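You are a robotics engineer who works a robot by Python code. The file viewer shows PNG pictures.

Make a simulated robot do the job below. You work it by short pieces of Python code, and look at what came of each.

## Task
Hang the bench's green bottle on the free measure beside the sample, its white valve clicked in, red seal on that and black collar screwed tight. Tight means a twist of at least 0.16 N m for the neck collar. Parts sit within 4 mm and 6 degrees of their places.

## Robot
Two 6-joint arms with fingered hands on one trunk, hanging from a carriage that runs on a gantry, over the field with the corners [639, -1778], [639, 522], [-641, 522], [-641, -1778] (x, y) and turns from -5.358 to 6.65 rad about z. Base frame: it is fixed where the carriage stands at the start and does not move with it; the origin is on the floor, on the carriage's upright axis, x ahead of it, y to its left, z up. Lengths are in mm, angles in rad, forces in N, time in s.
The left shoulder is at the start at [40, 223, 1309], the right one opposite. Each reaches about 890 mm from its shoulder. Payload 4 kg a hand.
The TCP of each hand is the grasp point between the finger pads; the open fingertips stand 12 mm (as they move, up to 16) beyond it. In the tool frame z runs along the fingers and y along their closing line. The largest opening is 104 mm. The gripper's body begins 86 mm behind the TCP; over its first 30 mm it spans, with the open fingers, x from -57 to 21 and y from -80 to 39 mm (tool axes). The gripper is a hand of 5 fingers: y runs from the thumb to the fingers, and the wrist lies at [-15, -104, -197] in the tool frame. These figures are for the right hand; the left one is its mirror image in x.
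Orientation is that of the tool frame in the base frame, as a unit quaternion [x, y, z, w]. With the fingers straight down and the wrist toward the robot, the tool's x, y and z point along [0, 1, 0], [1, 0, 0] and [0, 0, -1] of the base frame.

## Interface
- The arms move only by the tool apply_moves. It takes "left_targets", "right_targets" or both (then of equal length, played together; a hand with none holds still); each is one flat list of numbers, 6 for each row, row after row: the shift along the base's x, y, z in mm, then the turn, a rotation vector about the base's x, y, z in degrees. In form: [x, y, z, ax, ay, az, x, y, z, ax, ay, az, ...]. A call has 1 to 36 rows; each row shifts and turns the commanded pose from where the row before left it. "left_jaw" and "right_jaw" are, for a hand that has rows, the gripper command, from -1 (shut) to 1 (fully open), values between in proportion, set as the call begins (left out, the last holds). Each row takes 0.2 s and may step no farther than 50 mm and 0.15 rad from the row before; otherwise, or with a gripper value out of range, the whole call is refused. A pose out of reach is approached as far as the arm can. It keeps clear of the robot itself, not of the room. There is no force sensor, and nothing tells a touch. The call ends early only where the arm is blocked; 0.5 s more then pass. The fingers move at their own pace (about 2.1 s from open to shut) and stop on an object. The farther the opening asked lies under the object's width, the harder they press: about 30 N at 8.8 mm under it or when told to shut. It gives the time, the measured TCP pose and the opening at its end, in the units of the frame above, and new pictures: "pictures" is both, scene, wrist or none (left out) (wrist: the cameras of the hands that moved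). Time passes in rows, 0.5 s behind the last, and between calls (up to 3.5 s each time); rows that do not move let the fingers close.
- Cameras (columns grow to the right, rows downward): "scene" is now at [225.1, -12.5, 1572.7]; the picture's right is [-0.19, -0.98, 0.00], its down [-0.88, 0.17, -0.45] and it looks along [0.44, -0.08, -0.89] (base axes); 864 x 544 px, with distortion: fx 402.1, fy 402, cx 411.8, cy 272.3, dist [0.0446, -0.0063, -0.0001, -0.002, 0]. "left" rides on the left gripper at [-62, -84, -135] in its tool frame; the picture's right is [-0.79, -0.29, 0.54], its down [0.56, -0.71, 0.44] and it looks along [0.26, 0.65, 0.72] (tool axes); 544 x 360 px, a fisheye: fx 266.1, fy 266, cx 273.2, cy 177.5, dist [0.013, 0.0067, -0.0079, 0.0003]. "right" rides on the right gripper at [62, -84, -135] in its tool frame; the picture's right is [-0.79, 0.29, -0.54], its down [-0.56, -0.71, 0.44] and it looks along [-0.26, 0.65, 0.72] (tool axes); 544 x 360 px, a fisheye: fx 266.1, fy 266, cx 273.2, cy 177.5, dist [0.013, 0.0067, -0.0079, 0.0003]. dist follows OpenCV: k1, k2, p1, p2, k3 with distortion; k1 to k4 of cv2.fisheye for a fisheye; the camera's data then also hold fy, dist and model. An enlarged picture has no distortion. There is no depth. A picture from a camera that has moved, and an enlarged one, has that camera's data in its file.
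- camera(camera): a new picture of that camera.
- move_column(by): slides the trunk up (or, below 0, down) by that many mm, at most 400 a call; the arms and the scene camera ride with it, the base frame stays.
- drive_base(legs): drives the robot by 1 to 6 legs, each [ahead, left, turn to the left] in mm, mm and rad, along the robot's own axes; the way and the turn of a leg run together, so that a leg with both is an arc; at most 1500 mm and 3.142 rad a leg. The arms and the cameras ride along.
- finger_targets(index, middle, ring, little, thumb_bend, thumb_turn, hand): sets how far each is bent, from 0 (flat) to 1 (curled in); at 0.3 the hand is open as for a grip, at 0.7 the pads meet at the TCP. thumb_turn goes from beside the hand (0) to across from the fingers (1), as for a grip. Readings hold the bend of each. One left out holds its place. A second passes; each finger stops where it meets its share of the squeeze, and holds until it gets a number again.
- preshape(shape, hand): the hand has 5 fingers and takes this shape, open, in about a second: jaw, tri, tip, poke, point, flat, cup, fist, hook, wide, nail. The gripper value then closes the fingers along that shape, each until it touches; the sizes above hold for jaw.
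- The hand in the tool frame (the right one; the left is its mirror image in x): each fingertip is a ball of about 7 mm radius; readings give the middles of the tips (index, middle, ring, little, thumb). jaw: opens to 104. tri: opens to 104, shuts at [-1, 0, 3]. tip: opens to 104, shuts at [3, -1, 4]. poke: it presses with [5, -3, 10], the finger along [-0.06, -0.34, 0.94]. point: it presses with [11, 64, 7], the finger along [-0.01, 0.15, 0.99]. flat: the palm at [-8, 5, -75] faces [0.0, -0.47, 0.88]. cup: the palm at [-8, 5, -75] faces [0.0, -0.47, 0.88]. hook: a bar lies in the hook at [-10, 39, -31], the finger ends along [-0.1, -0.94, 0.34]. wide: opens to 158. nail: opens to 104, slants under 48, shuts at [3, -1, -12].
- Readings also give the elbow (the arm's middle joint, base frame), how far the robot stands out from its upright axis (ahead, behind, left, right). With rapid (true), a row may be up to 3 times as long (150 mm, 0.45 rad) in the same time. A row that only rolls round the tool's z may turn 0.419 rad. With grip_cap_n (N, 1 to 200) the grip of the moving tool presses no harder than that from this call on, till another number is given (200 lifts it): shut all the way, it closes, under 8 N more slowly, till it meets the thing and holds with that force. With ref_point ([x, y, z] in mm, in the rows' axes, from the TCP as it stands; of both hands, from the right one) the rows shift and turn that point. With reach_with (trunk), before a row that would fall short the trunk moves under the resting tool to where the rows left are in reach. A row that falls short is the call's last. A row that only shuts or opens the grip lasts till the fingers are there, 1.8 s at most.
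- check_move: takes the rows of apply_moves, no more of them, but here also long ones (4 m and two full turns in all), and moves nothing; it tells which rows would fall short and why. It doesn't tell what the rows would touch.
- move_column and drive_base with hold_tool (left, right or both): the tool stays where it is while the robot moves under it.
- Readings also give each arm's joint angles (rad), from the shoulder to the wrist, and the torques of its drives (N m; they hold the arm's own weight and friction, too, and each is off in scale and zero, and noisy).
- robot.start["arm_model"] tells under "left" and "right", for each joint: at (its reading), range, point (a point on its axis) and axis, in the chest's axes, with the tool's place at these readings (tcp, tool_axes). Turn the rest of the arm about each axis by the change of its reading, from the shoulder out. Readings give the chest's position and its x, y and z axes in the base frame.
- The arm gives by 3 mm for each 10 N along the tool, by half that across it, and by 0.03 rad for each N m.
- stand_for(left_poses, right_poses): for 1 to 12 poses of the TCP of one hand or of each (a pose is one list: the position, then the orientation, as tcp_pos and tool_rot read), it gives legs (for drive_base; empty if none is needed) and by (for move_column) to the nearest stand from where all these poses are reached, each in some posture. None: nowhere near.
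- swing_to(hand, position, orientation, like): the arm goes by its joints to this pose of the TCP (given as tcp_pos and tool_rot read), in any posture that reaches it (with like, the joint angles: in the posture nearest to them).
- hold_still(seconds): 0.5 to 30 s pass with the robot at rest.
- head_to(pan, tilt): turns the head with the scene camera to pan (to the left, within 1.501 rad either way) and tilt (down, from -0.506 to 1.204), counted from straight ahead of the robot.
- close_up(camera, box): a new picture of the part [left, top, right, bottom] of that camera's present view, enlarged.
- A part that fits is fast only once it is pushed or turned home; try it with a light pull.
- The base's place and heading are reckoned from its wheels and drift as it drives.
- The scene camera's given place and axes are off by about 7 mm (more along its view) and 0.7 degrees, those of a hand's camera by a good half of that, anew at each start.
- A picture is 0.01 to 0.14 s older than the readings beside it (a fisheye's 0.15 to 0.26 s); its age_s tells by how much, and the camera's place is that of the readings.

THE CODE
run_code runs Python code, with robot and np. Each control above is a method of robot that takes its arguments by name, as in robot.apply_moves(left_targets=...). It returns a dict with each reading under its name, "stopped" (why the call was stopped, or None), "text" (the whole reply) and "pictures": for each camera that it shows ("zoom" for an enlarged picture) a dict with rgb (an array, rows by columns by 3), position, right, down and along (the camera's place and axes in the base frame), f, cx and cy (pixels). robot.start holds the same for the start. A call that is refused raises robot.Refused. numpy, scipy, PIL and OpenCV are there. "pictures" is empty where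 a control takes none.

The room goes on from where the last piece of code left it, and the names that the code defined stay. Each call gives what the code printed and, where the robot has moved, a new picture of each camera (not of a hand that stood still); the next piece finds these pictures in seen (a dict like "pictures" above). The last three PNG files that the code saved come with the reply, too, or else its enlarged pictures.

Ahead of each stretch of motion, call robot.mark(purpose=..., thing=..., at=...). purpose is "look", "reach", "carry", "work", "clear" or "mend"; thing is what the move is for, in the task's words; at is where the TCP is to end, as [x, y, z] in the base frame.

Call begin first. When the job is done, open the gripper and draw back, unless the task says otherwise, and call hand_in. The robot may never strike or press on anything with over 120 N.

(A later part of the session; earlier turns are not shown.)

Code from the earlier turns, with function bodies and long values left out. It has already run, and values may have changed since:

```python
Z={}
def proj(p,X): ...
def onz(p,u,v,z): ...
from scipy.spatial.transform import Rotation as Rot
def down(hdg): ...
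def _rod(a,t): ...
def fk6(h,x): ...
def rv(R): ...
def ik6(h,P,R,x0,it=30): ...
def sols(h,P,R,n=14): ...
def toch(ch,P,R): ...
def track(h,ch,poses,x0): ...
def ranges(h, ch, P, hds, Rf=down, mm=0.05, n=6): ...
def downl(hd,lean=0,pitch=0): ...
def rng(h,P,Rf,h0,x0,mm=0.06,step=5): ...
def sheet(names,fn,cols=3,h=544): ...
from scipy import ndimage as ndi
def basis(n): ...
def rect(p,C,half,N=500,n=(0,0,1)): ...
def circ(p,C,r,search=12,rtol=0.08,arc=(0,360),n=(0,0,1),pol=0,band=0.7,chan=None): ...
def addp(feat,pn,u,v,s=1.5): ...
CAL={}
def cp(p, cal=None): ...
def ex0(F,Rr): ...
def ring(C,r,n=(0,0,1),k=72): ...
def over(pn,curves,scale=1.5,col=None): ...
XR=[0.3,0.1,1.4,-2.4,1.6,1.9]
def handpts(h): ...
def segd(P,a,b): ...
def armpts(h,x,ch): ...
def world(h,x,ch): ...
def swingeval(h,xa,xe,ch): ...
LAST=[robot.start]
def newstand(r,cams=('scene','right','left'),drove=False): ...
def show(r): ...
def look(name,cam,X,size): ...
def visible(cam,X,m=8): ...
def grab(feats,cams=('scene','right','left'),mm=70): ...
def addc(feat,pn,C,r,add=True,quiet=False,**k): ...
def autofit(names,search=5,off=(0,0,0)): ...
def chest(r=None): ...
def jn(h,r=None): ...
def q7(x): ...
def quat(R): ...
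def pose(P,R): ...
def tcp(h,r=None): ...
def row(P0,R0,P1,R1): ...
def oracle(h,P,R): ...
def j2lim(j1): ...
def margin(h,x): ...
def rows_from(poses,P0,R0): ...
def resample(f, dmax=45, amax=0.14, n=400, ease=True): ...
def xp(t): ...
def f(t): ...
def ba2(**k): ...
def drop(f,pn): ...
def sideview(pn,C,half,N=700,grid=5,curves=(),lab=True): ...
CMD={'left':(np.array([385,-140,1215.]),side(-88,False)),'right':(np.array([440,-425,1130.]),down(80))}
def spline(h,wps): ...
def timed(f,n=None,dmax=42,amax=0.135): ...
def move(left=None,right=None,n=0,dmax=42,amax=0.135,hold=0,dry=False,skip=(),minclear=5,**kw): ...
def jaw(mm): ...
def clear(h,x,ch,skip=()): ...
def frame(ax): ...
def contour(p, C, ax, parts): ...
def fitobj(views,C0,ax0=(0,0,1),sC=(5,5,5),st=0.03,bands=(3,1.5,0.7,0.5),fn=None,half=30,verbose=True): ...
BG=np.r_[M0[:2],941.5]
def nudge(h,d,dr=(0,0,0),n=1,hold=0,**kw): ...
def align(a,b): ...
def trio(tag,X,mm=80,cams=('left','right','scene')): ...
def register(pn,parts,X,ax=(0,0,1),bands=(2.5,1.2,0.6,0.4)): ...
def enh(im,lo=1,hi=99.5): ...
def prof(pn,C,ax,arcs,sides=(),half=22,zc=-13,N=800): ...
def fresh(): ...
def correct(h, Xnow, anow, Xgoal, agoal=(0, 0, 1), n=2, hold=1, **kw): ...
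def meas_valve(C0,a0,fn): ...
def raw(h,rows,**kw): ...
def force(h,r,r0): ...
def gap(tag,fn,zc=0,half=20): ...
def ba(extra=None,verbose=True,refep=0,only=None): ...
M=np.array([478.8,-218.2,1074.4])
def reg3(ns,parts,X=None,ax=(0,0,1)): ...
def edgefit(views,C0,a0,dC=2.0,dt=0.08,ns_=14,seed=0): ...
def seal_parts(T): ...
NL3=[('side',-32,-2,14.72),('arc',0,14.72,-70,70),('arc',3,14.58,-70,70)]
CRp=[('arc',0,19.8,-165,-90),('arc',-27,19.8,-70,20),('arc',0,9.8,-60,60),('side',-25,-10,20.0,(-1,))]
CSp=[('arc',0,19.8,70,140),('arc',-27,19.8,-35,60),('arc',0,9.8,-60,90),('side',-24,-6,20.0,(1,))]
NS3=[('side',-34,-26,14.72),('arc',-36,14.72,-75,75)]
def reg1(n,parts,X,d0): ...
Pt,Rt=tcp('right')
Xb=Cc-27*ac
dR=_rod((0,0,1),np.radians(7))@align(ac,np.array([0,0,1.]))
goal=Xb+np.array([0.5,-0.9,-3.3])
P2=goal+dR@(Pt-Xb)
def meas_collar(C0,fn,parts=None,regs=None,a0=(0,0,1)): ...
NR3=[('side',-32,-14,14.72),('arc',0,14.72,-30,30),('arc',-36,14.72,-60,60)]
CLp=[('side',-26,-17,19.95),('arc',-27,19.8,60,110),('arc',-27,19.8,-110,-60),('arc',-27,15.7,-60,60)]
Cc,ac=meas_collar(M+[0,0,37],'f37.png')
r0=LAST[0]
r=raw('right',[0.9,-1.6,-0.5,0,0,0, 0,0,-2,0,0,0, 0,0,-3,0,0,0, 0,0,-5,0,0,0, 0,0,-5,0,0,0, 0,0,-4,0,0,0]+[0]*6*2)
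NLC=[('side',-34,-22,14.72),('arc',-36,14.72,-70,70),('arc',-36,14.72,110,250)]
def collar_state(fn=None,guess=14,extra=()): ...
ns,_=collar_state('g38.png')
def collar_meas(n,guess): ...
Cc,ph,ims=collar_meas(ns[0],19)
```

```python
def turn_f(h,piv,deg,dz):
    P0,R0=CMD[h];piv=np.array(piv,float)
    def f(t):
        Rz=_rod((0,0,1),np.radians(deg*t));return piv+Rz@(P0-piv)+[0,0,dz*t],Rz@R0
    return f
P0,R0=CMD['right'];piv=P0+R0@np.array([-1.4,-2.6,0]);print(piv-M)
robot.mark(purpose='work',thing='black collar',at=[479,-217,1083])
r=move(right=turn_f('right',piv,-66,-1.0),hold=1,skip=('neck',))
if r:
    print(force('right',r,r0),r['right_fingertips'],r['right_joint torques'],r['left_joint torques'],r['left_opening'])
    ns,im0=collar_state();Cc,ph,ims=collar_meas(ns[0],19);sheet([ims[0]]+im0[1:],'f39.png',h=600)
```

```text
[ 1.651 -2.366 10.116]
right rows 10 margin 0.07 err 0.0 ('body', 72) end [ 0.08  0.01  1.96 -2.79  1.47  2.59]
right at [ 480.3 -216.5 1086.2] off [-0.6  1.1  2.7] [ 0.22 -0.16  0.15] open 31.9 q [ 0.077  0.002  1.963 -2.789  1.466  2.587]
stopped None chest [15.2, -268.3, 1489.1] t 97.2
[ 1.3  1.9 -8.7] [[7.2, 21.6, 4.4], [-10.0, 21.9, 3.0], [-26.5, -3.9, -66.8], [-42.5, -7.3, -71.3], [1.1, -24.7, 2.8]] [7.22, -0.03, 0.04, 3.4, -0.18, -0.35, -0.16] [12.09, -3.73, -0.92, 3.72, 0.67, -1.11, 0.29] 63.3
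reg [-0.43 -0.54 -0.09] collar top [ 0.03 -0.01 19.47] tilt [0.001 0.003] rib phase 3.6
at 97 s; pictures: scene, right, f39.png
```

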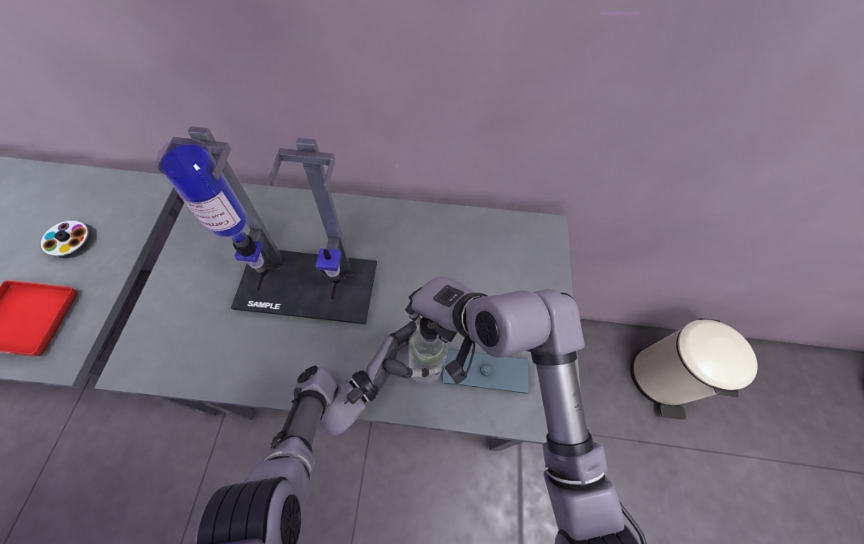

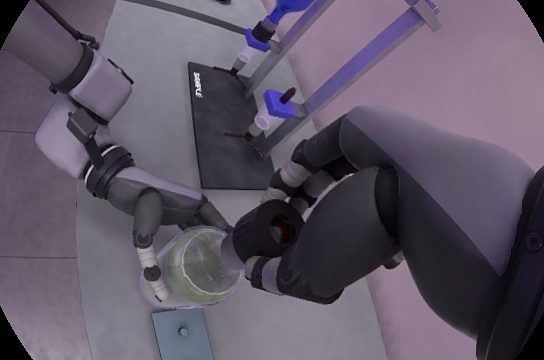

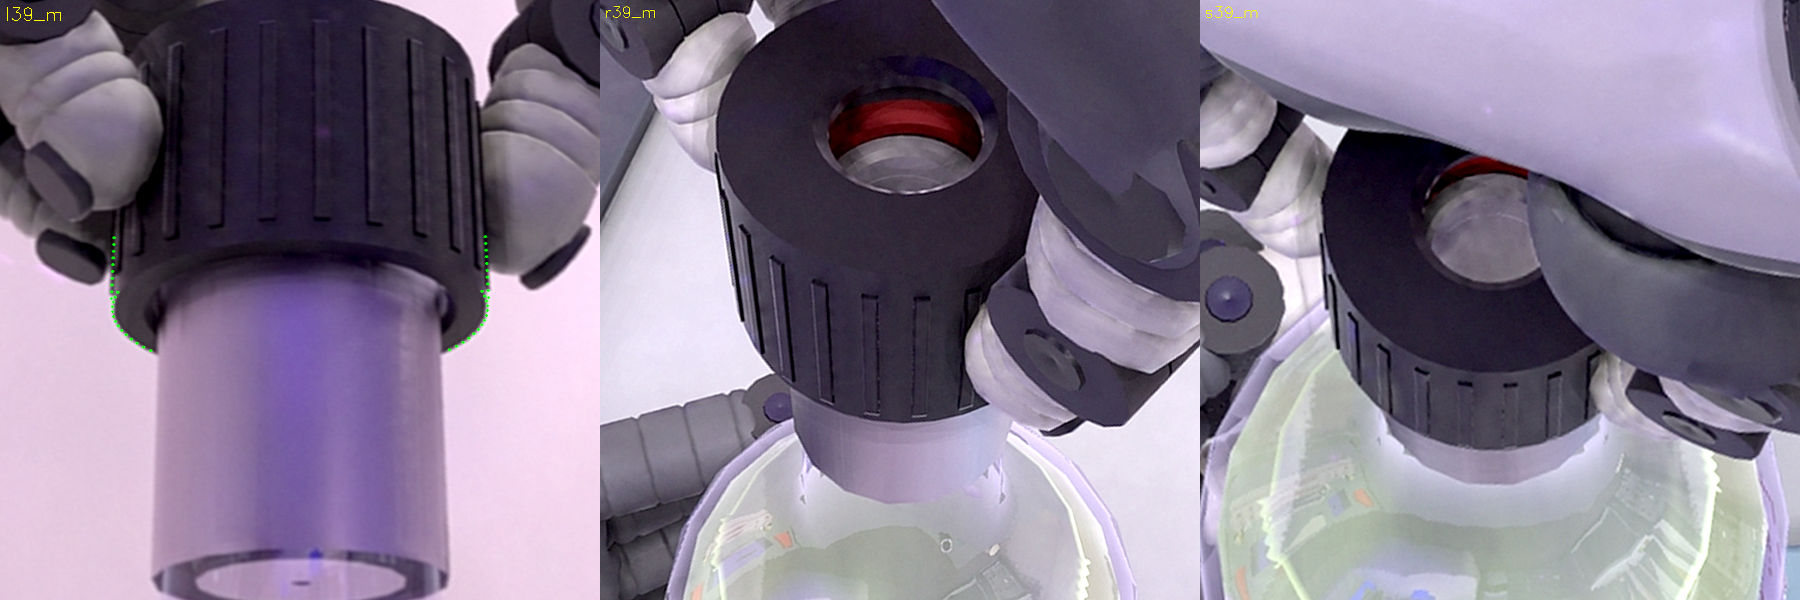

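```python
print(r['left_fingertips'],r['left_bend'],r['left_tcp_pos'],r['left_tool_rot'])
look('s39_hand','scene',BG,150);look('r39_hand','right',BG,150);look('l39_hand','left',BG,220);sheet(['s39_hand','r39_hand','l39_hand'],'g39.png')
Pm=toch(chest(),(M[0],M[1],1086),np.eye(3))[0]
for p_ in (10,0,-10,-15,-20):
    print(p_,[(l,(lambda q:None if q is None else (q[0]+18,q[1]+18,q[1]-q[0]))(rng('right',Pm,lambda a:downl(a,l,p_),70,XR,mm=0.04,step=2.5))) for l in (-20,-10,0,10,20)])
```

```text
[[-9.4, 41.9, 3.6], [9.7, 42.0, 4.2], [29.4, 43.0, 0.0], [52.1, 43.4, -15.0], [-1.1, -41.6, 2.3]] [0.43, 0.43, 0.42, 0.44, 0.5, 0.99] [481.1, -225.8, 943.6] [0.457, 0.54, -0.453, 0.543]
10 [(-20, None), (-10, (85.5, 130.5, 45.0)), (0, (68.0, 113.0, 45.0)), (10, (38.0, 100.5, 62.5)), (20, (40.5, 90.5, 50.0))]
0 [(-20, (75.5, 148.0, 72.5)), (-10, (65.5, 135.5, 70.0)), (0, (50.5, 123.0, 72.5)), (10, (38.0, 113.0, 75.0)), (20, (43.0, 105.5, 62.5))]
-10 [(-20, (60.5, 145.5, 85.0)), (-10, (53.0, 135.5, 82.5)), (0, (43.0, 128.0, 85.0)), (10, (35.5, 120.5, 85.0)), (20, (40.5, 113.0, 72.5))]
-15 [(-20, (55.5, 143.0, 87.5)), (-10, (48.0, 135.5, 87.5)), (0, (40.5, 128.0, 87.5)), (10, (35.5, 123.0, 87.5)), (20, (38.0, 115.5, 77.5))]
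-20 [(-20, (50.5, 140.5, 90.0)), (-10, (45.5, 135.5, 90.0)), (0, (38.0, 130.5, 92.5)), (10, (33.0, 123.0, 90.0)), (20, (35.5, 120.5, 85.0))]
at 97 s; pictures: g39.png
```

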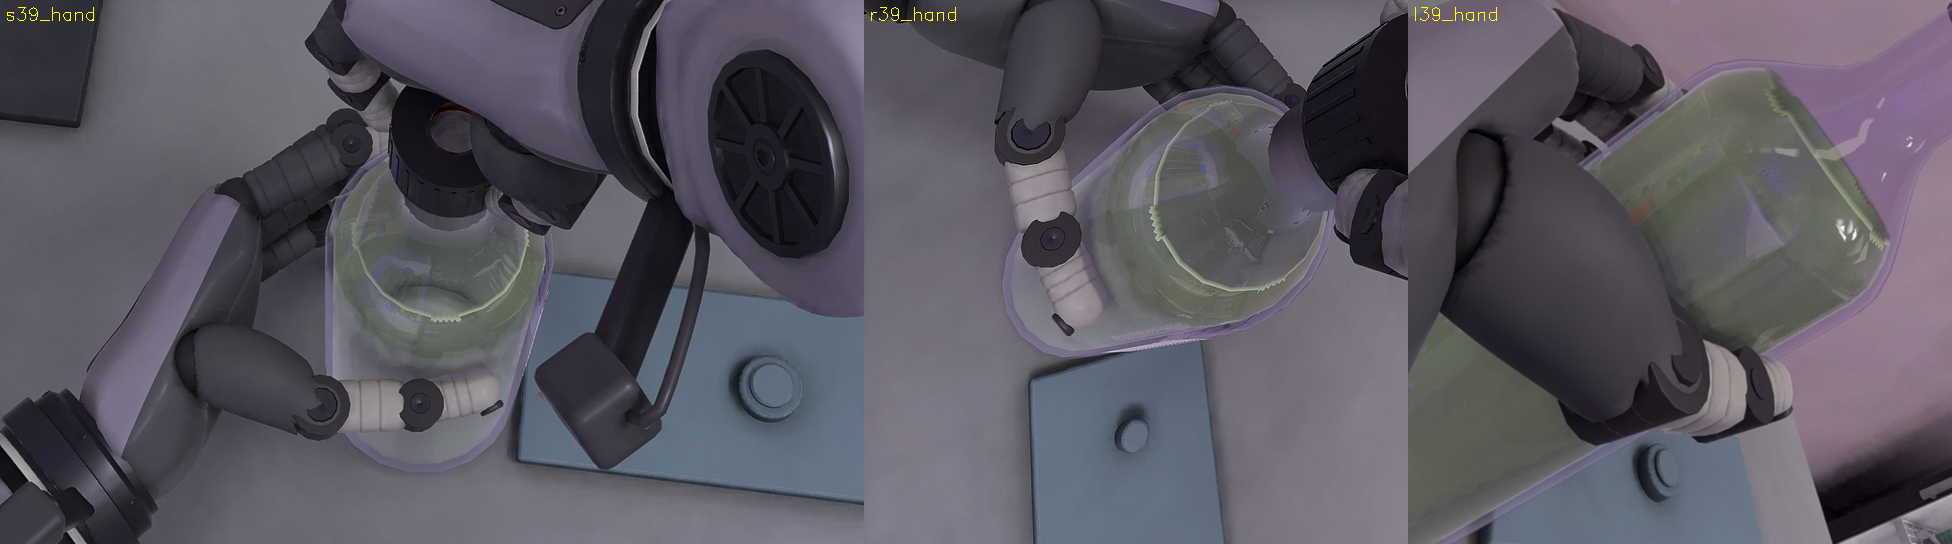

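```python
PIT=-12;H0,H1=126,44;PIV=M[:2]+np.array([0.3,-0.8]);CT=np.array([-1.4,-1.0,4.5])
def gpose(hd,top,pit=None):
    R=downl(hd,0,PIT if pit is None else pit);return np.r_[PIV,M[2]+top-13]-R@CT,R
def stroke_rows(a,b,top0,top1,wait,blend=False):
    n=int(np.ceil(np.radians(abs(b-a))/0.138))+1;w=np.r_[0.5,np.ones(n-2),0.5];u=np.cumsum(w)/w.sum()
    P0,R0=CMD['right'];Ps,Rs_=gpose(a,top0);eP=P0-Ps;eR=rv(R0@Rs_.T);ps=[]
    u=np.r_[(np.arange(wait)+1)*0.003,0.003*wait+u*(1-0.003*wait)]
    for t in u:
        P,R=gpose(a+(b-a)*t,top0+(top1-top0)*t);k=max(0,1-t/0.8);Rz=_rod((0,0,1),np.radians((b-a)*t))
        ps.append((P+k*(Rz@eP),Rot.from_rotvec(Rz@eR*k).as_matrix()@R))
    return rows_from(ps,P0,R0),ps
rows,ps=stroke_rows(53,H0,19.5,19.5,1);A=np.array(rows).reshape(-1,6);print(np.radians(np.linalg.norm(A[:,3:],axis=1)).round(3))
save=CMD['right'];CMD['right']=ps[-1];rows2,_=stroke_rows(H0,H1,19.5,18.9,2);CMD['right']=save
t=robot.check_move(right_targets=rows+rows2)['text'];print(t)
if t.startswith('every row') and np.radians(np.linalg.norm(A[:,3:],axis=1)).max()<0.15:
    r=raw('right',rows+[0]*6,right_jaw=jaw(54));rfree=r;print(jn('right'),r['chest position'])
    ns,im0=collar_state();Cc,ph,ims=collar_meas(ns[0],19)
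    Pt,Rt=tcp('right');COLR3=[('arc',0,19.8,-165,-80),('arc',-27,19.8,-60,40),('arc',0,9.8,-60,60),('side',-25,-10,20.0,(-1,))]
    Cq,aq,im=fitobj([(ns[1],COLR3)],Cc,sC=(1.5,1.5,0.3),st=0.001,bands=(2.5,1.2,0.6,0.4),half=34);print('axis in tool',Rt.T@(Cq-[0,0,13]-Pt),Cq-M)
    sheet([ims[0],enh(im[0]),im0[2]],'f40.png',h=600)
```

```text
[0.004 0.065 0.13  0.13  0.13  0.13  0.13  0.13  0.13  0.128 0.127 0.064]
every row is in reach
right fingertips at the last pose, as now bent (base frame): [[489.0, -197.0, 1084.0], [501.0, -209.0, 1085.0], [484.0, -249.0, 1147.0], [492.0, -264.0, 1151.0], [460.0, -233.0, 1075.0]]
right at [ 477.9 -220.  1085.6] off [-0.  -0.2  0.1] [-0.15 -0.07 -0.15] open 53.8 stopped None tq [12.51, -0.03, 0.02, 4.89, 0.92, 0.19, 0.0] t 100.3
[ 0.431  0.098  1.295 -2.192  1.929  1.466] [15.1, -268.3, 1489.4]
reg [0.08 2.31 0.93] collar top [-3.02  2.75 20.27] tilt [0.001 0.   ] rib phase 2.9
C [ 477.38 -218.19 1096.29] axis [-0.     0.017  1.   ] tilt 0.99 med res 0.04 n 97
axis in tool [-0.64   1.259  2.62 ] [-1.419  0.009 21.894]
at 100 s; pictures: scene, right, f40.png
```

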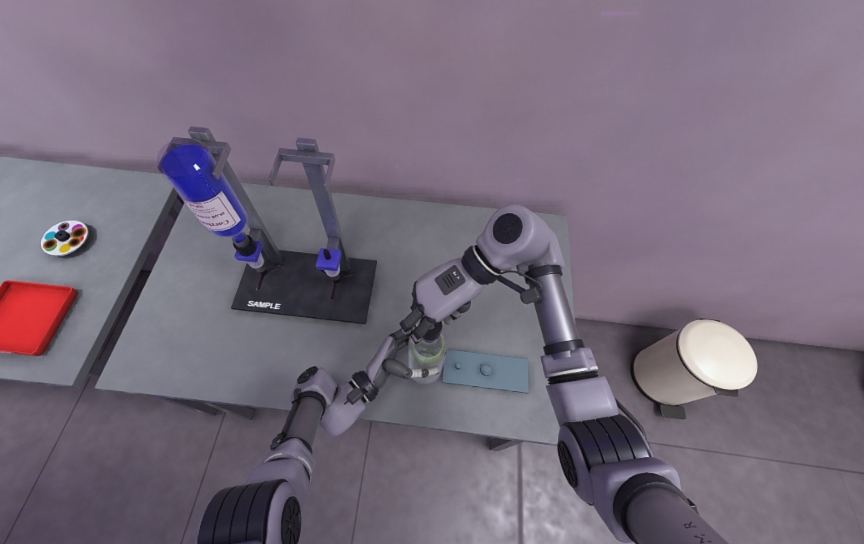

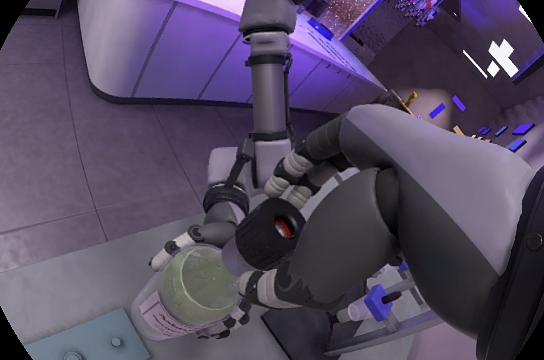

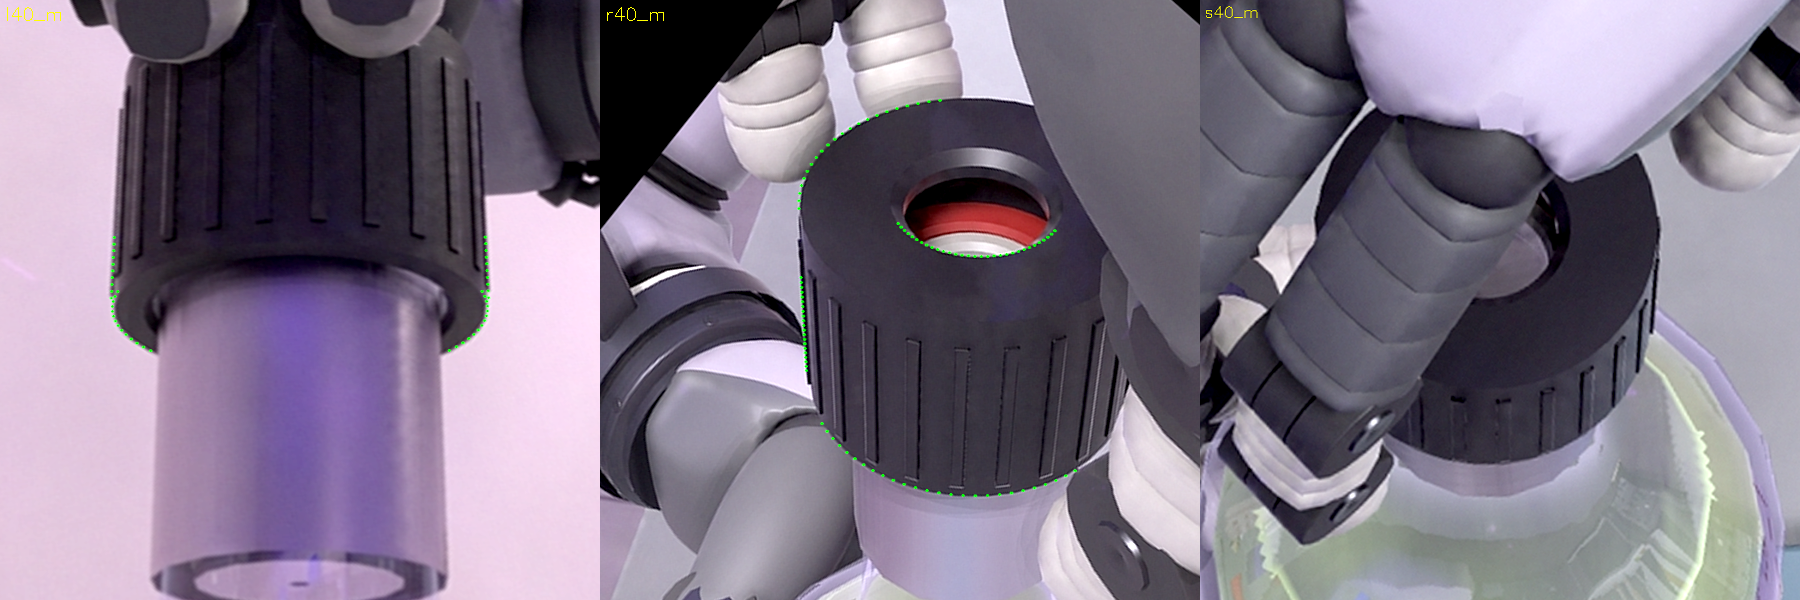

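```python
LREF={k:Z['l38_m'][k] for k in ('position','right','down','along')};LCAL=CAL[('left',38)].copy()
def cmeas(guess,zoom=100):
    s=newstand(LAST[0],cams=('left',));n='l%d_m'%s;z=robot.close_up(camera='left',box=LBOX)['pictures']['zoom'];z.update(LREF);z['cam']='left';z['stand']=s;Z[n]=z;CAL[('left',s)]=LCAL.copy()
    return collar_meas(n,guess)
u_,v_=proj(cp(Z['L38']),M+[0,0,-8])[0];LBOX=[int(u_-78),int(v_-78),int(u_+78),int(v_+78)];print(LBOX)
C_,ph,im=cmeas(19.5);TOP=C_[2]-M[2];LOG=[(66,TOP,ph)];TOT=66;PIV=PIV+np.array([-0.7,0.6]);IM=[im[0]]
def do_turn(a,b,top,dtop,cap=14):
    rows,_=stroke_rows(a,b,top,top-dtop,3);return raw('right',rows+[0]*6,right_jaw=-1,grip_cap_n=cap)
def do_back(a,b,top):
    rows,_=stroke_rows(a,b,top,top,1);return raw('right',rows,right_jaw=jaw(52))
def cycle(dtop=0.7):
    global TOP,TOT,ph
    r=do_turn(H0,H1,TOP,dtop);C_,ph2,im=cmeas(TOP-dtop);TOT+=H0-H1
    slip=(ph2-(ph-(H0-H1))+7.5)%15-7.5;print('  total',TOT,'sank %.2f'%(TOP-(C_[2]-M[2])),'phase lag %.1f'%slip,'chest',r['chest position'],r['right_fingertips'][:2],r['right_fingertips'][4])
    TOP=C_[2]-M[2];ph=ph2;LOG.append((TOT,TOP,ph));IM.append(im[0]);return r,slip
r,sl=cycle()
if r['stopped'] is None and abs(sl)<3:
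    do_back(H1,H0,TOP);r,sl=cycle()
sheet(IM,'f41.png',h=560)
```

```text
[355, 33, 511, 189]
reg [ 0.28 -0.13 -0.07] collar top [-0.04  0.03 19.34] tilt [ 0.007 -0.001] rib phase 3.2
right at [ 476.9 -215.6 1085.3] off [-0.6  1.8  0.6] [ 0.18  0.17 -0.14] open 31.9 stopped None tq [6.5, 0.84, 0.09, 4.63, 0.13, -0.49, -0.13] t 104.0
reg [ 0.12 -0.05  0.02] collar top [-0.07 -0.04 18.84] tilt [0.001 0.   ] rib phase 1.9
  total 148 sank 0.50 phase lag 5.7 chest [15.2, -268.3, 1489.4] [[8.4, 22.7, 3.5], [-10.5, 24.2, 3.5]] [-0.1, -25.0, 3.1]
at 104 s; pictures: scene, right, f41.png
```

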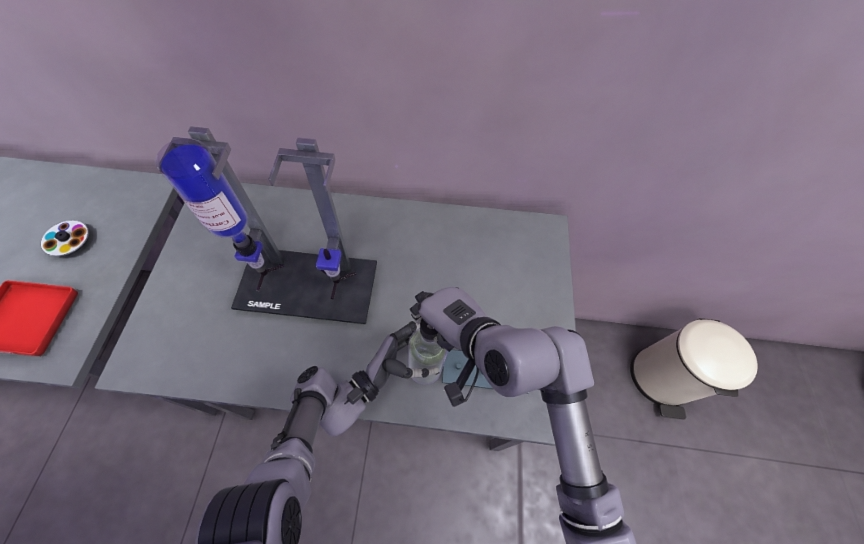

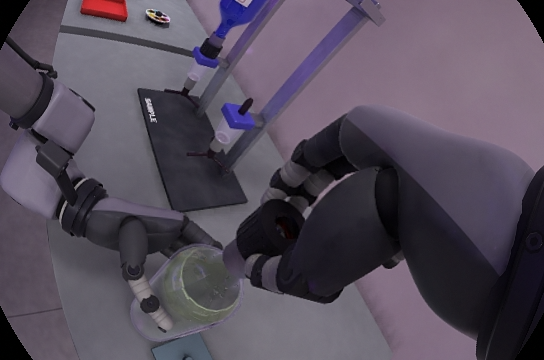

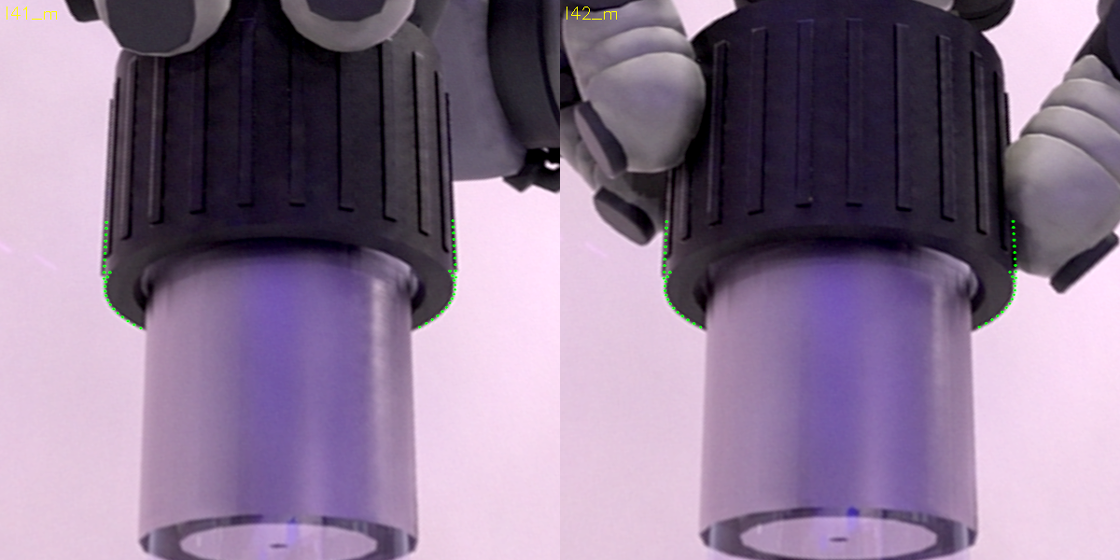

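```python
def do_turn(a,b,top,dtop,cap=14):
    rows,_=stroke_rows(a,b,top,top-dtop,4);return raw('right',rows+[0]*6,right_jaw=-1,grip_cap_n=cap)
def do_back(a,b,top):
    rows,_=stroke_rows(a,b,top,top,1);return raw('right',rows,right_jaw=jaw(50))
IM=[]
for i in range(3):
    t_=TOP;do_back(H1,H0,TOP);r,sl=cycle(0.55)
    if r['stopped'] is not None or t_-TOP<0.3 or abs(r['right_joint torques'][6]+0.13)>0.12: break
sheet(IM,'f42.png',h=560)
```

```text
right at [ 476.7 -219.7 1084.4] off [-0.5 -0.5 -0.5] [ 0.32 -0.04 -0.17] open 50.5 stopped None tq [12.96, 0.08, 0.04, 4.8, 0.88, 0.25, -0.01] t 107.2
right at [ 477.6 -216.2 1083.6] off [ 0.1  1.2 -0.7] [ 0.    0.02 -0.43] open 31.8 stopped None tq [6.55, -0.19, 0.08, 5.27, 0.3, -0.64, -0.13] t 111.0
reg [0.22 0.08 0.02] collar top [-0.04 -0.02 18.12] tilt [-0.001 -0.003] rib phase 10.1
  total 230 sank 0.72 phase lag 0.2 chest [15.1, -268.3, 1489.4] [[7.8, 22.5, 3.7], [-10.5, 23.7, 4.2]] [0.5, -23.6, 2.9]
right at [ 477.4 -218.3 1082.5] off [ 0.2  0.9 -1.6] [0.29 0.05 0.05] open 49.9 stopped None tq [13.11, 0.44, 0.04, 4.94, 0.89, 0.24, -0.01] t 114.2
right at [ 477.3 -216.  1083.9] off [-0.2  1.4  0.3] [ 0.19 -0.08 -0.16] open 31.6 stopped None tq [7.08, -0.44, 0.05, 5.46, 0.35, -0.56, -0.08] t 118.0
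reg [ 0.29  0.05 -0.14] collar top [-0.03 -0.05 17.4 ] tilt [0.001 0.   ] rib phase 3.5
  total 312 sank 0.72 phase lag 0.4 chest [15.1, -268.2, 1489.4] [[8.3, 22.0, 4.3], [-10.4, 22.6, 5.1]] [1.0, -25.5, 2.7]
right at [ 475.3 -219.1 1084.9] off [-1.9  0.1  1.5] [ 0.47 -0.12 -0.08] open 50.1 stopped None tq [12.88, 0.26, 0.06, 4.89, 0.92, 0.27, -0.02] t 121.3
right at [ 477.3 -215.9 1083.7] off [-0.2  1.5  0.8] [-0.16  0.22 -0.42] open 31.2 stopped None tq [6.99, -0.46, 0.06, 5.77, 0.44, -0.8, -0.13] t 125.2
reg [ 0.43  0.22 -0.13] collar top [-0.04 -0.06 16.82] tilt [-0.001 -0.001] rib phase 14.4
  total 394 sank 0.58 phase lag 3.0 chest [15.0, -268.3, 1489.4] [[5.9, 21.8, 4.4], [-9.0, 22.9, 3.9]] [0.2, -23.7, 3.2]
at 125 s; pictures: scene, f42.png
```

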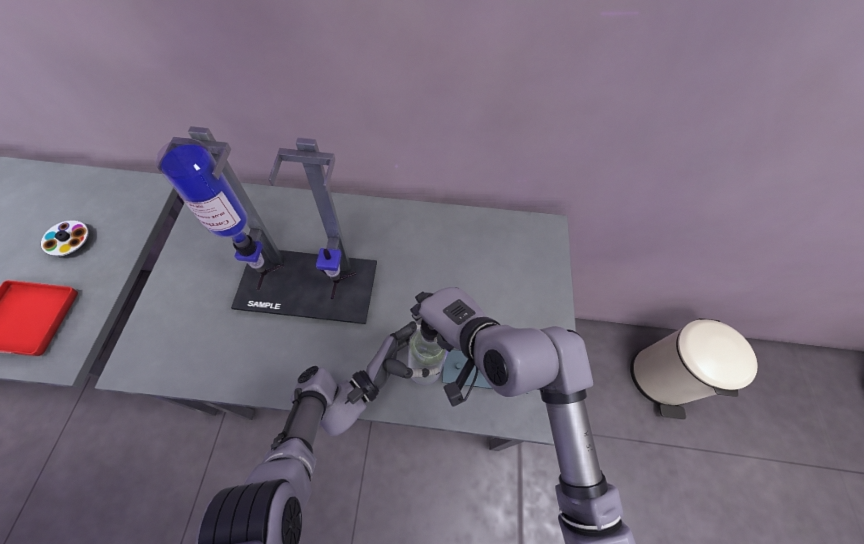

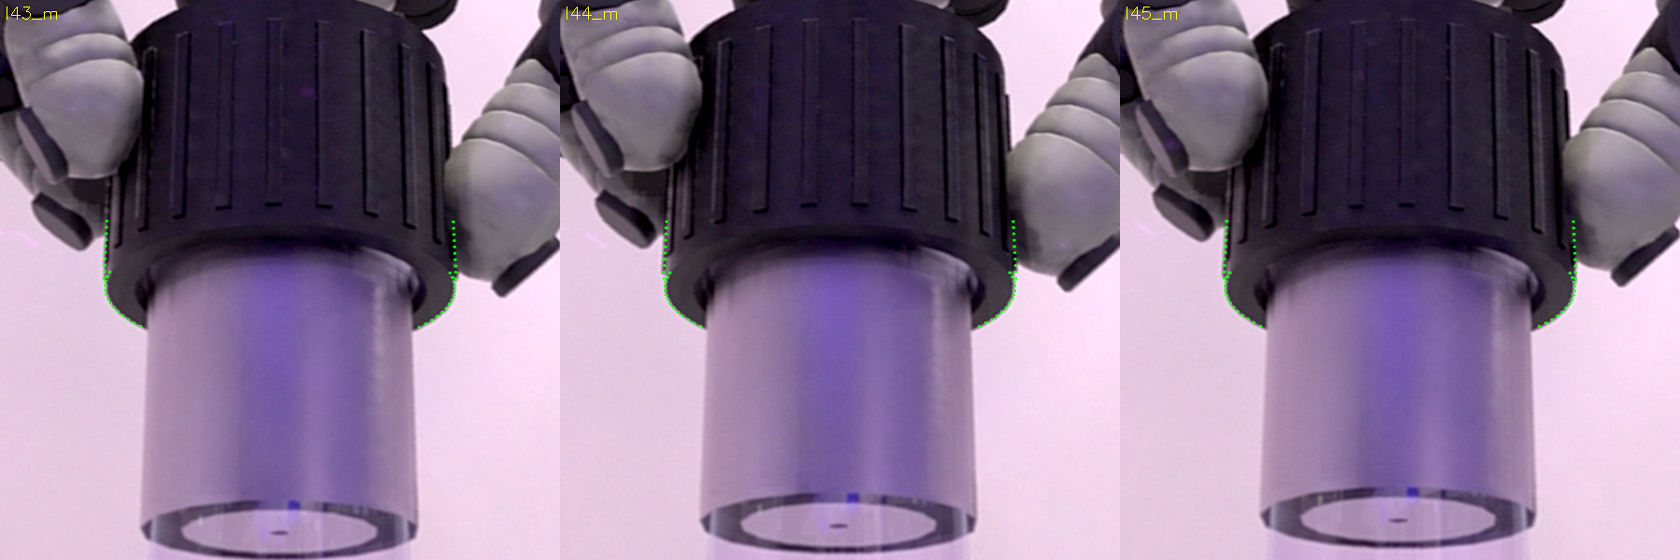

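```python
IM=[]
for i in range(4):
    t_=TOP;do_back(H1,H0,TOP);r,sl=cycle(0.68)
    if r['stopped'] is not None or t_-TOP<0.35 or abs(r['right_joint torques'][6]+0.12)>0.12: break
sheet(IM,'f43.png',cols=4,h=480)
```

```text
right at [ 476.3 -218.9 1083.5] off [-0.9  0.3  0.7] [ 0.21 -0.08 -0.06] open 49.8 stopped None tq [12.75, 0.06, -0.03, 4.93, 0.87, 0.18, -0.01] t 128.3
right at [ 477.2 -216.5 1084.1] off [-0.3  0.9  1.9] [ 0.12  0.32 -0.14] open 31.6 stopped None tq [6.6, 0.02, -0.04, 5.3, 0.18, -0.78, -0.17] t 132.2
reg [ 0.29  0.07 -0.15] collar top [-0.02 -0.04 16.1 ] tilt [-0.    -0.007] rib phase 8.2
  total 476 sank 0.72 phase lag 0.7 chest [15.1, -268.3, 1489.4] [[8.1, 22.2, 4.3], [-9.4, 24.8, 3.7]] [-0.5, -23.3, 3.0]
right at [ 476.  -219.2 1083.1] off [-1.2 -0.   1. ] [-0.09  0.08 -0.28] open 49.6 stopped None tq [12.21, -0.1, 0.12, 5.0, 0.87, 0.34, -0.02] t 135.3
right at [ 477.8 -216.2 1083.5] off [0.3 1.2 2.1] [ 0.37  0.28 -0.74] open 31.1 stopped None tq [6.67, 0.04, 0.04, 4.85, 0.11, -0.86, -0.19] t 139.2
reg [-0.01 -0.38 -0.22] collar top [-0.04 -0.05 15.38] tilt [ 0.001 -0.   ] rib phase 1.5
  total 558 sank 0.73 phase lag 0.3 chest [15.1, -268.3, 1489.4] [[7.2, 22.1, 4.9], [-10.2, 24.4, 4.3]] [0.6, -24.2, 2.9]
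right at [ 477.7 -219.3 1082.6] off [ 0.5 -0.1  1.2] [ 0.16  0.06 -0.41] open 49.8 stopped None tq [12.98, 0.95, 0.04, 4.5, 0.87, 0.32, -0.01] t 142.3
right at [ 478.8 -216.4 1081.5] off [1.3 1.  0.8] [ 0.25 -0.03 -0.92] open 30.9 stopped None tq [6.84, 0.18, 0.01, 5.46, 0.21, -0.78, -0.16] t 146.2
reg [ 0.3   0.1  -0.13] collar top [-0.03 -0.04 14.77] tilt [-0.001 -0.007] rib phase 10.6
  total 640 sank 0.60 phase lag 1.1 chest [15.1, -268.3, 1489.4] [[6.8, 22.2, 3.8], [-10.1, 22.4, 4.2]] [1.2, -25.7, 2.7]
right at [ 476.9 -220.4 1080.9] off [-0.3 -1.2  0.1] [-0.04  0.34 -0.23] open 50.2 stopped None tq [12.7, 0.06, 0.07, 4.91, 0.88, 0.22, -0.01] t 149.3
right at [ 478.1 -216.8 1080.8] off [0.6 0.6 0.7] [-0.03  0.2  -0.78] open 32.5 stopped None tq [6.53, 0.26, 0.06, 5.08, 0.07, -0.82, -0.19] t 153.2
reg [-0.45 -0.87 -0.29] collar top [ 0.02  0.04 14.01] tilt [ 0.    -0.001] rib phase 6.3
  total 722 sank 0.77 phase lag 2.7 chest [15.1, -268.3, 1489.4] [[8.5, 23.4, 4.3], [-9.8, 25.3, 3.9]] [0.7, -22.6, 3.5]
at 153 s; pictures: scene, right, f43.png
```

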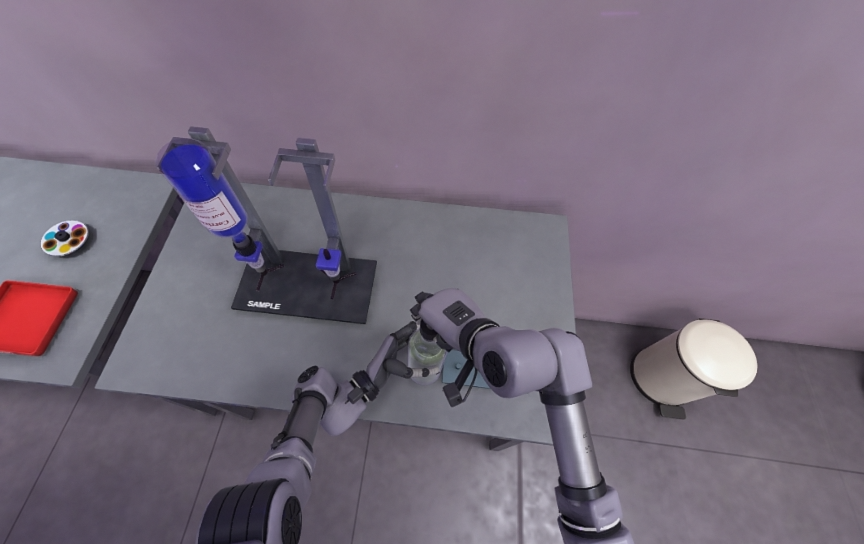

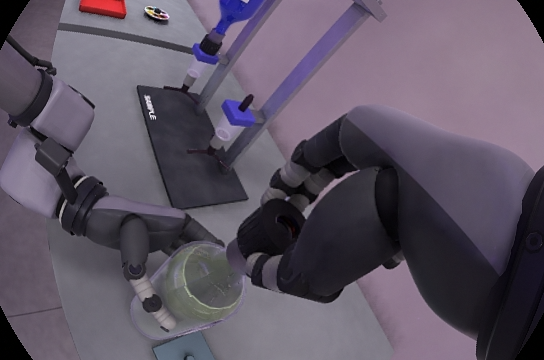

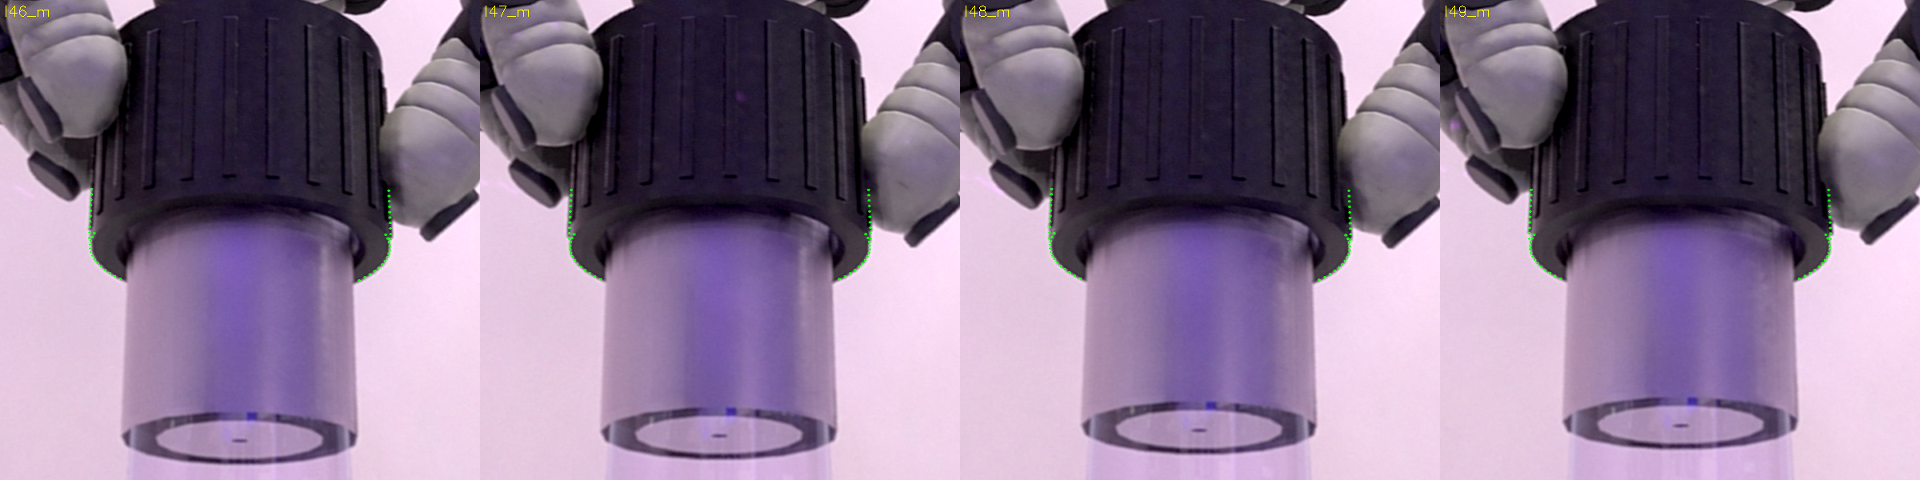

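```python
IM=[]
for i in range(3):
    t_=TOP;do_back(H1,H0,TOP);r,sl=cycle(0.68)
    if r['stopped'] is not None or t_-TOP<0.4 or abs(r['right_joint torques'][6]+0.16)>0.12: break
sheet(IM,'f44.png',cols=4,h=520);print(jn('right'),r['left_joint torques'],r['left_fingertips'])
```

```text
right at [ 476.9 -219.  1080.1] off [-0.3  0.2  0.1] [ 0.32 -0.02 -0.28] open 50.8 stopped None tq [12.83, 0.04, 0.0, 4.99, 0.87, 0.27, -0.01] t 156.3
right at [ 476.9 -215.6 1079.1] off [-0.6  1.8 -0.2] [ 0.16  0.37 -0.75] open 33.6 stopped None tq [7.36, -0.23, 0.07, 5.56, 0.18, -1.13, -0.17] t 160.2
reg [-0.58 -0.8  -0.14] collar top [ 0.   -0.   13.39] tilt [-0.001 -0.001] rib phase 4.7
  total 804 sank 0.62 phase lag 5.4 chest [15.1, -268.4, 1489.4] [[8.6, 22.9, 4.8], [-10.6, 26.2, 3.3]] [-0.6, -22.4, 2.2]
right at [ 477.  -217.7 1078.9] off [-0.2  1.5 -0.5] [ 0.3  -0.   -0.53] open 50.2 stopped None tq [12.48, 0.34, 0.04, 4.94, 0.86, 0.33, -0.02] t 163.3
right at [ 476.9 -215.6 1077.9] off [-0.6  1.8 -0.8] [-0.04  0.19 -0.67] open 34.2 stopped None tq [7.05, -0.24, 0.01, 5.55, 0.27, -0.95, -0.15] t 167.2
reg [-0.25 -0.72 -0.27] collar top [-0.03 -0.02 12.68] tilt [ 0.    -0.001] rib phase 14.6
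  total 886 sank 0.71 phase lag 1.9 chest [15.1, -268.4, 1489.4] [[7.9, 22.9, 4.2], [-10.0, 24.3, 4.1]] [0.0, -24.7, 1.4]
right at [ 476.8 -218.9 1077.1] off [-0.4  0.3 -1.6] [ 0.19 -0.05 -0.42] open 50.1 stopped None tq [12.5, -0.03, 0.04, 4.89, 0.88, 0.25, 0.0] t 170.3
right at [ 476.8 -217.4 1077.2] off [-0.7 -0.  -0.8] [ 0.2   0.13 -1.02] open 33.2 stopped None tq [6.42, 0.08, 0.01, 5.02, 0.02, -0.74, -0.18] t 174.2
reg [-0.68 -1.29 -0.25] collar top [-0.08 -0.04 11.94] tilt [ 0.    -0.001] rib phase 9.7
  total 968 sank 0.74 phase lag 2.1 chest [15.1, -268.4, 1489.4] [[8.1, 23.2, 3.9], [-10.0, 25.8, 4.0]] [0.0, -22.3, 2.6]
[-0.084  0.016  2.023 -2.772  1.157  2.704] [12.53, -3.31, -0.88, 3.74, 0.91, -1.32, 0.37] [[-9.1, 42.1, 4.9], [9.7, 42.0, 4.2], [29.4, 41.8, -0.5], [51.2, 43.0, -15.1], [-0.7, -41.1, 2.6]]
at 174 s; pictures: scene, right, f44.png
```

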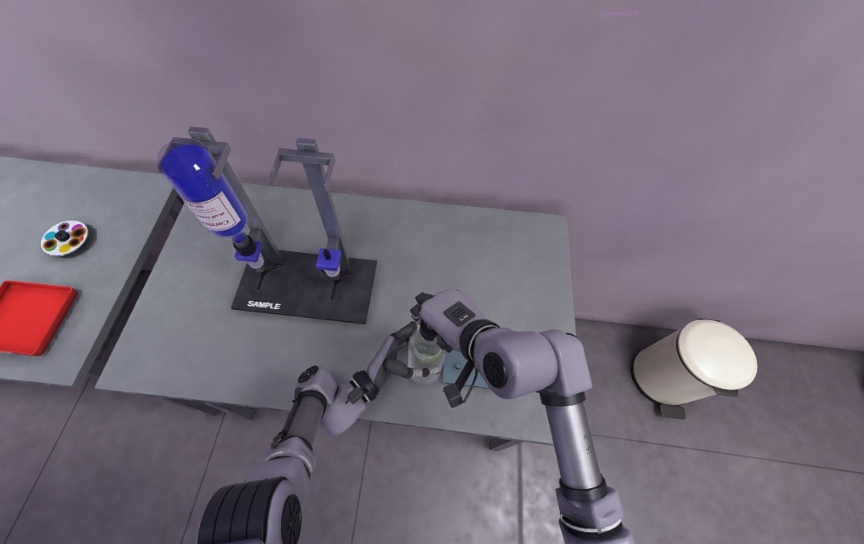

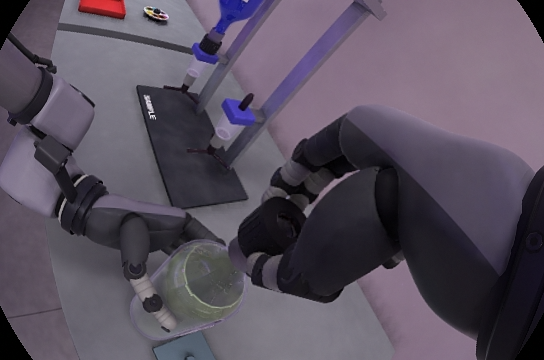

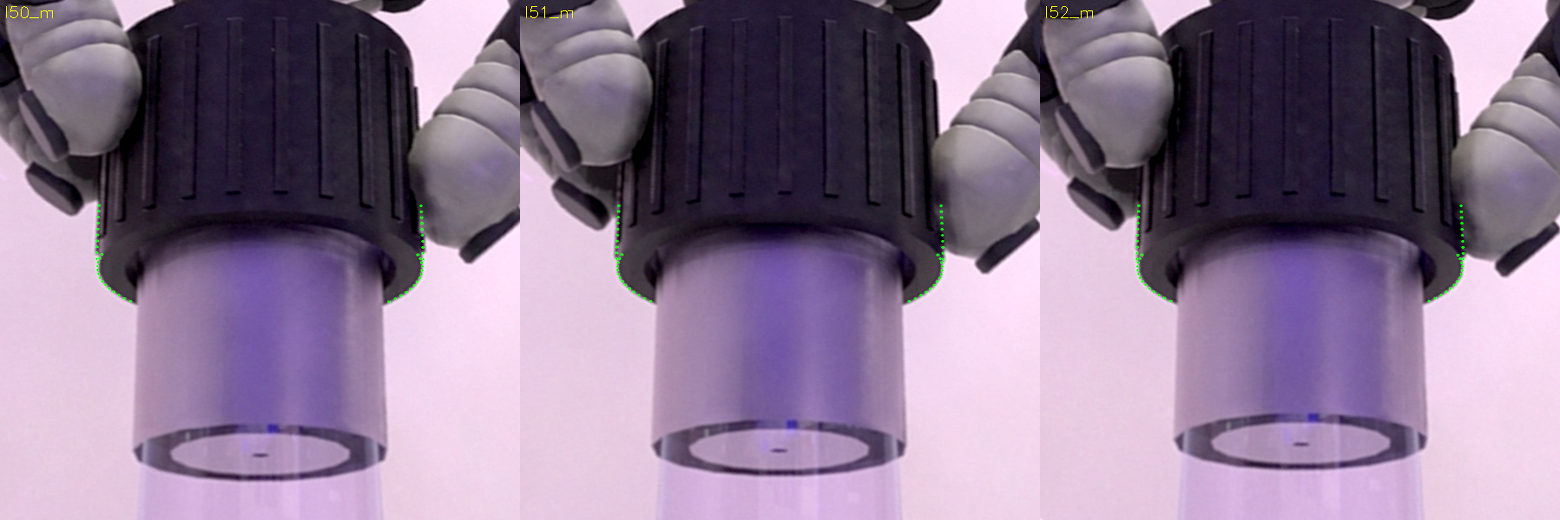

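```python
import inspect
robot.mark(purpose="work",thing="black collar",at=[477,-218,1077])
do_back(H1,H0,TOP); r,sl=cycle(0.68)
print(r['left_joint torques'], r['left_tcp_pos'])
```

```text
right at [ 476.  -218.5 1076.2] off [-1.2  0.7 -1.7] [ 0.27  0.03 -0.89] open 50.6 stopped None tq [12.52, 0.05, 0.03, 4.92, 0.87, 0.24, -0.02] t 177.3
right at [ 477.8 -215.9 1076.9] off [ 0.3  1.5 -0.4] [ 0.2   0.14 -1.13] open 32.7 stopped None tq [7.28, 0.2, 0.04, 6.13, 0.27, -1.15, -0.17] t 181.2
reg [-0.5  -0.93 -0.13] collar top [-0.03 -0.09 11.5 ] tilt [ 0. -0.] rib phase 6.2
  total 1050 sank 0.44 phase lag 3.5 chest [15.1, -268.5, 1489.4] [[7.4, 20.4, 3.8], [-9.7, 24.0, 4.7]] [0.9, -24.6, 2.8]
[11.9, -1.64, -0.83, 3.53, 0.73, -0.81, 0.32] [481.0, -228.3, 942.5]
at 181 s; pictures: scene, 538_zoom.png
```

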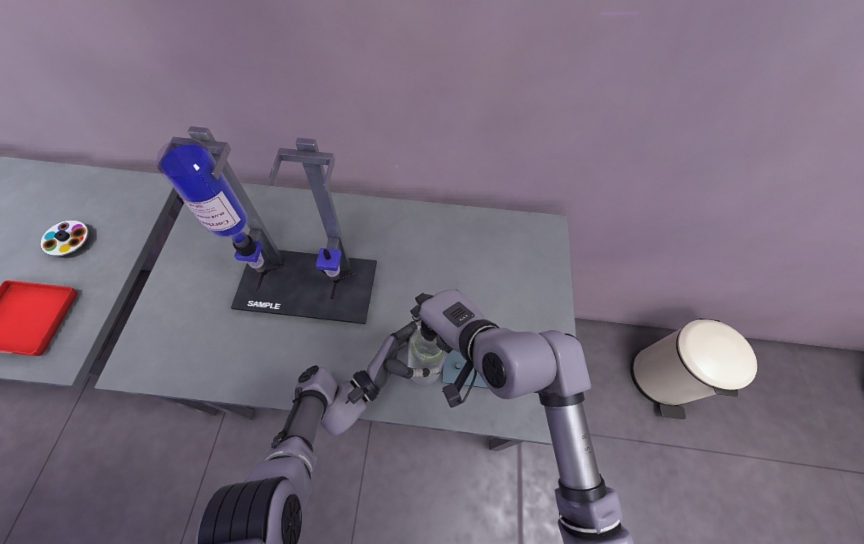

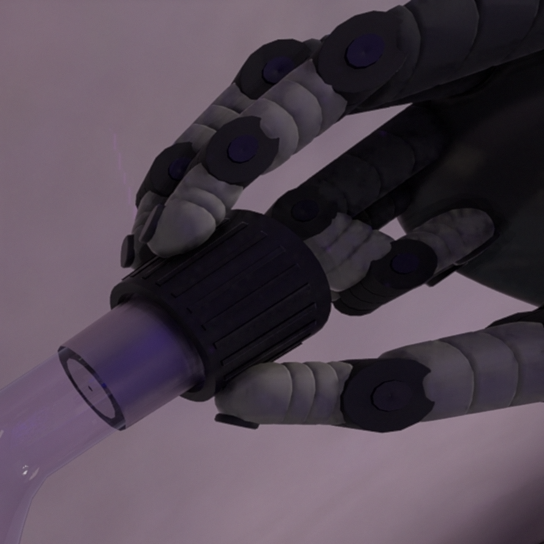

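```python
robot.mark(purpose="work",thing="black collar",at=[477,-218,1076])
do_back(H1,H0,TOP); r,sl=cycle(0.5)
print(r['left_joint torques'], r['left_tcp_pos']); print(LOG[-6:])
```

```text
right at [ 476.3 -218.9 1076.2] off [-0.9  0.3 -1.3] [ 0.42 -0.05 -0.91] open 50.7 stopped None tq [12.33, 0.34, 0.02, 4.93, 0.88, 0.19, -0.01] t 184.3
right at [ 478.  -215.8 1076.1] off [ 0.5  1.6 -0.9] [-0.14  0.24 -0.68] open 33.3 stopped None tq [7.5, -0.25, -0.02, 5.77, 0.15, -1.4, -0.01] t 188.2
reg [-1.43 -1.47  0.12] collar top [ 0.01 -0.37 11.16] tilt [-0.001 -0.001] rib phase 8.4
  total 1132 sank 0.34 phase lag -5.8 chest [15.0, -268.3, 1489.5] [[7.8, 23.8, 3.1], [-9.4, 26.6, 3.9]] [2.3, -19.7, 2.9]
[11.31, -2.92, -0.86, 2.9, 0.67, -0.83, 0.14] [481.0, -227.2, 943.2]
[(722, np.float64(14.005144664749878), np.float64(6.275762180045912)), (804, np.float64(13.389448728144771), np.float64(4.708688626607574)), (886, np.float64(12.677836005241943), np.float64(14.6244497129764)), (968, np.float64(11.93987801210369), np.float64(9.696764159449913)), (1050, np.float64(11.499424149340712), np.float64(6.2402196433144566)), (1132, np.float64(11.155042233150198), np.float64(8.40342240330208))]
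at 188 s; pictures: scene, 543_zoom.png
```

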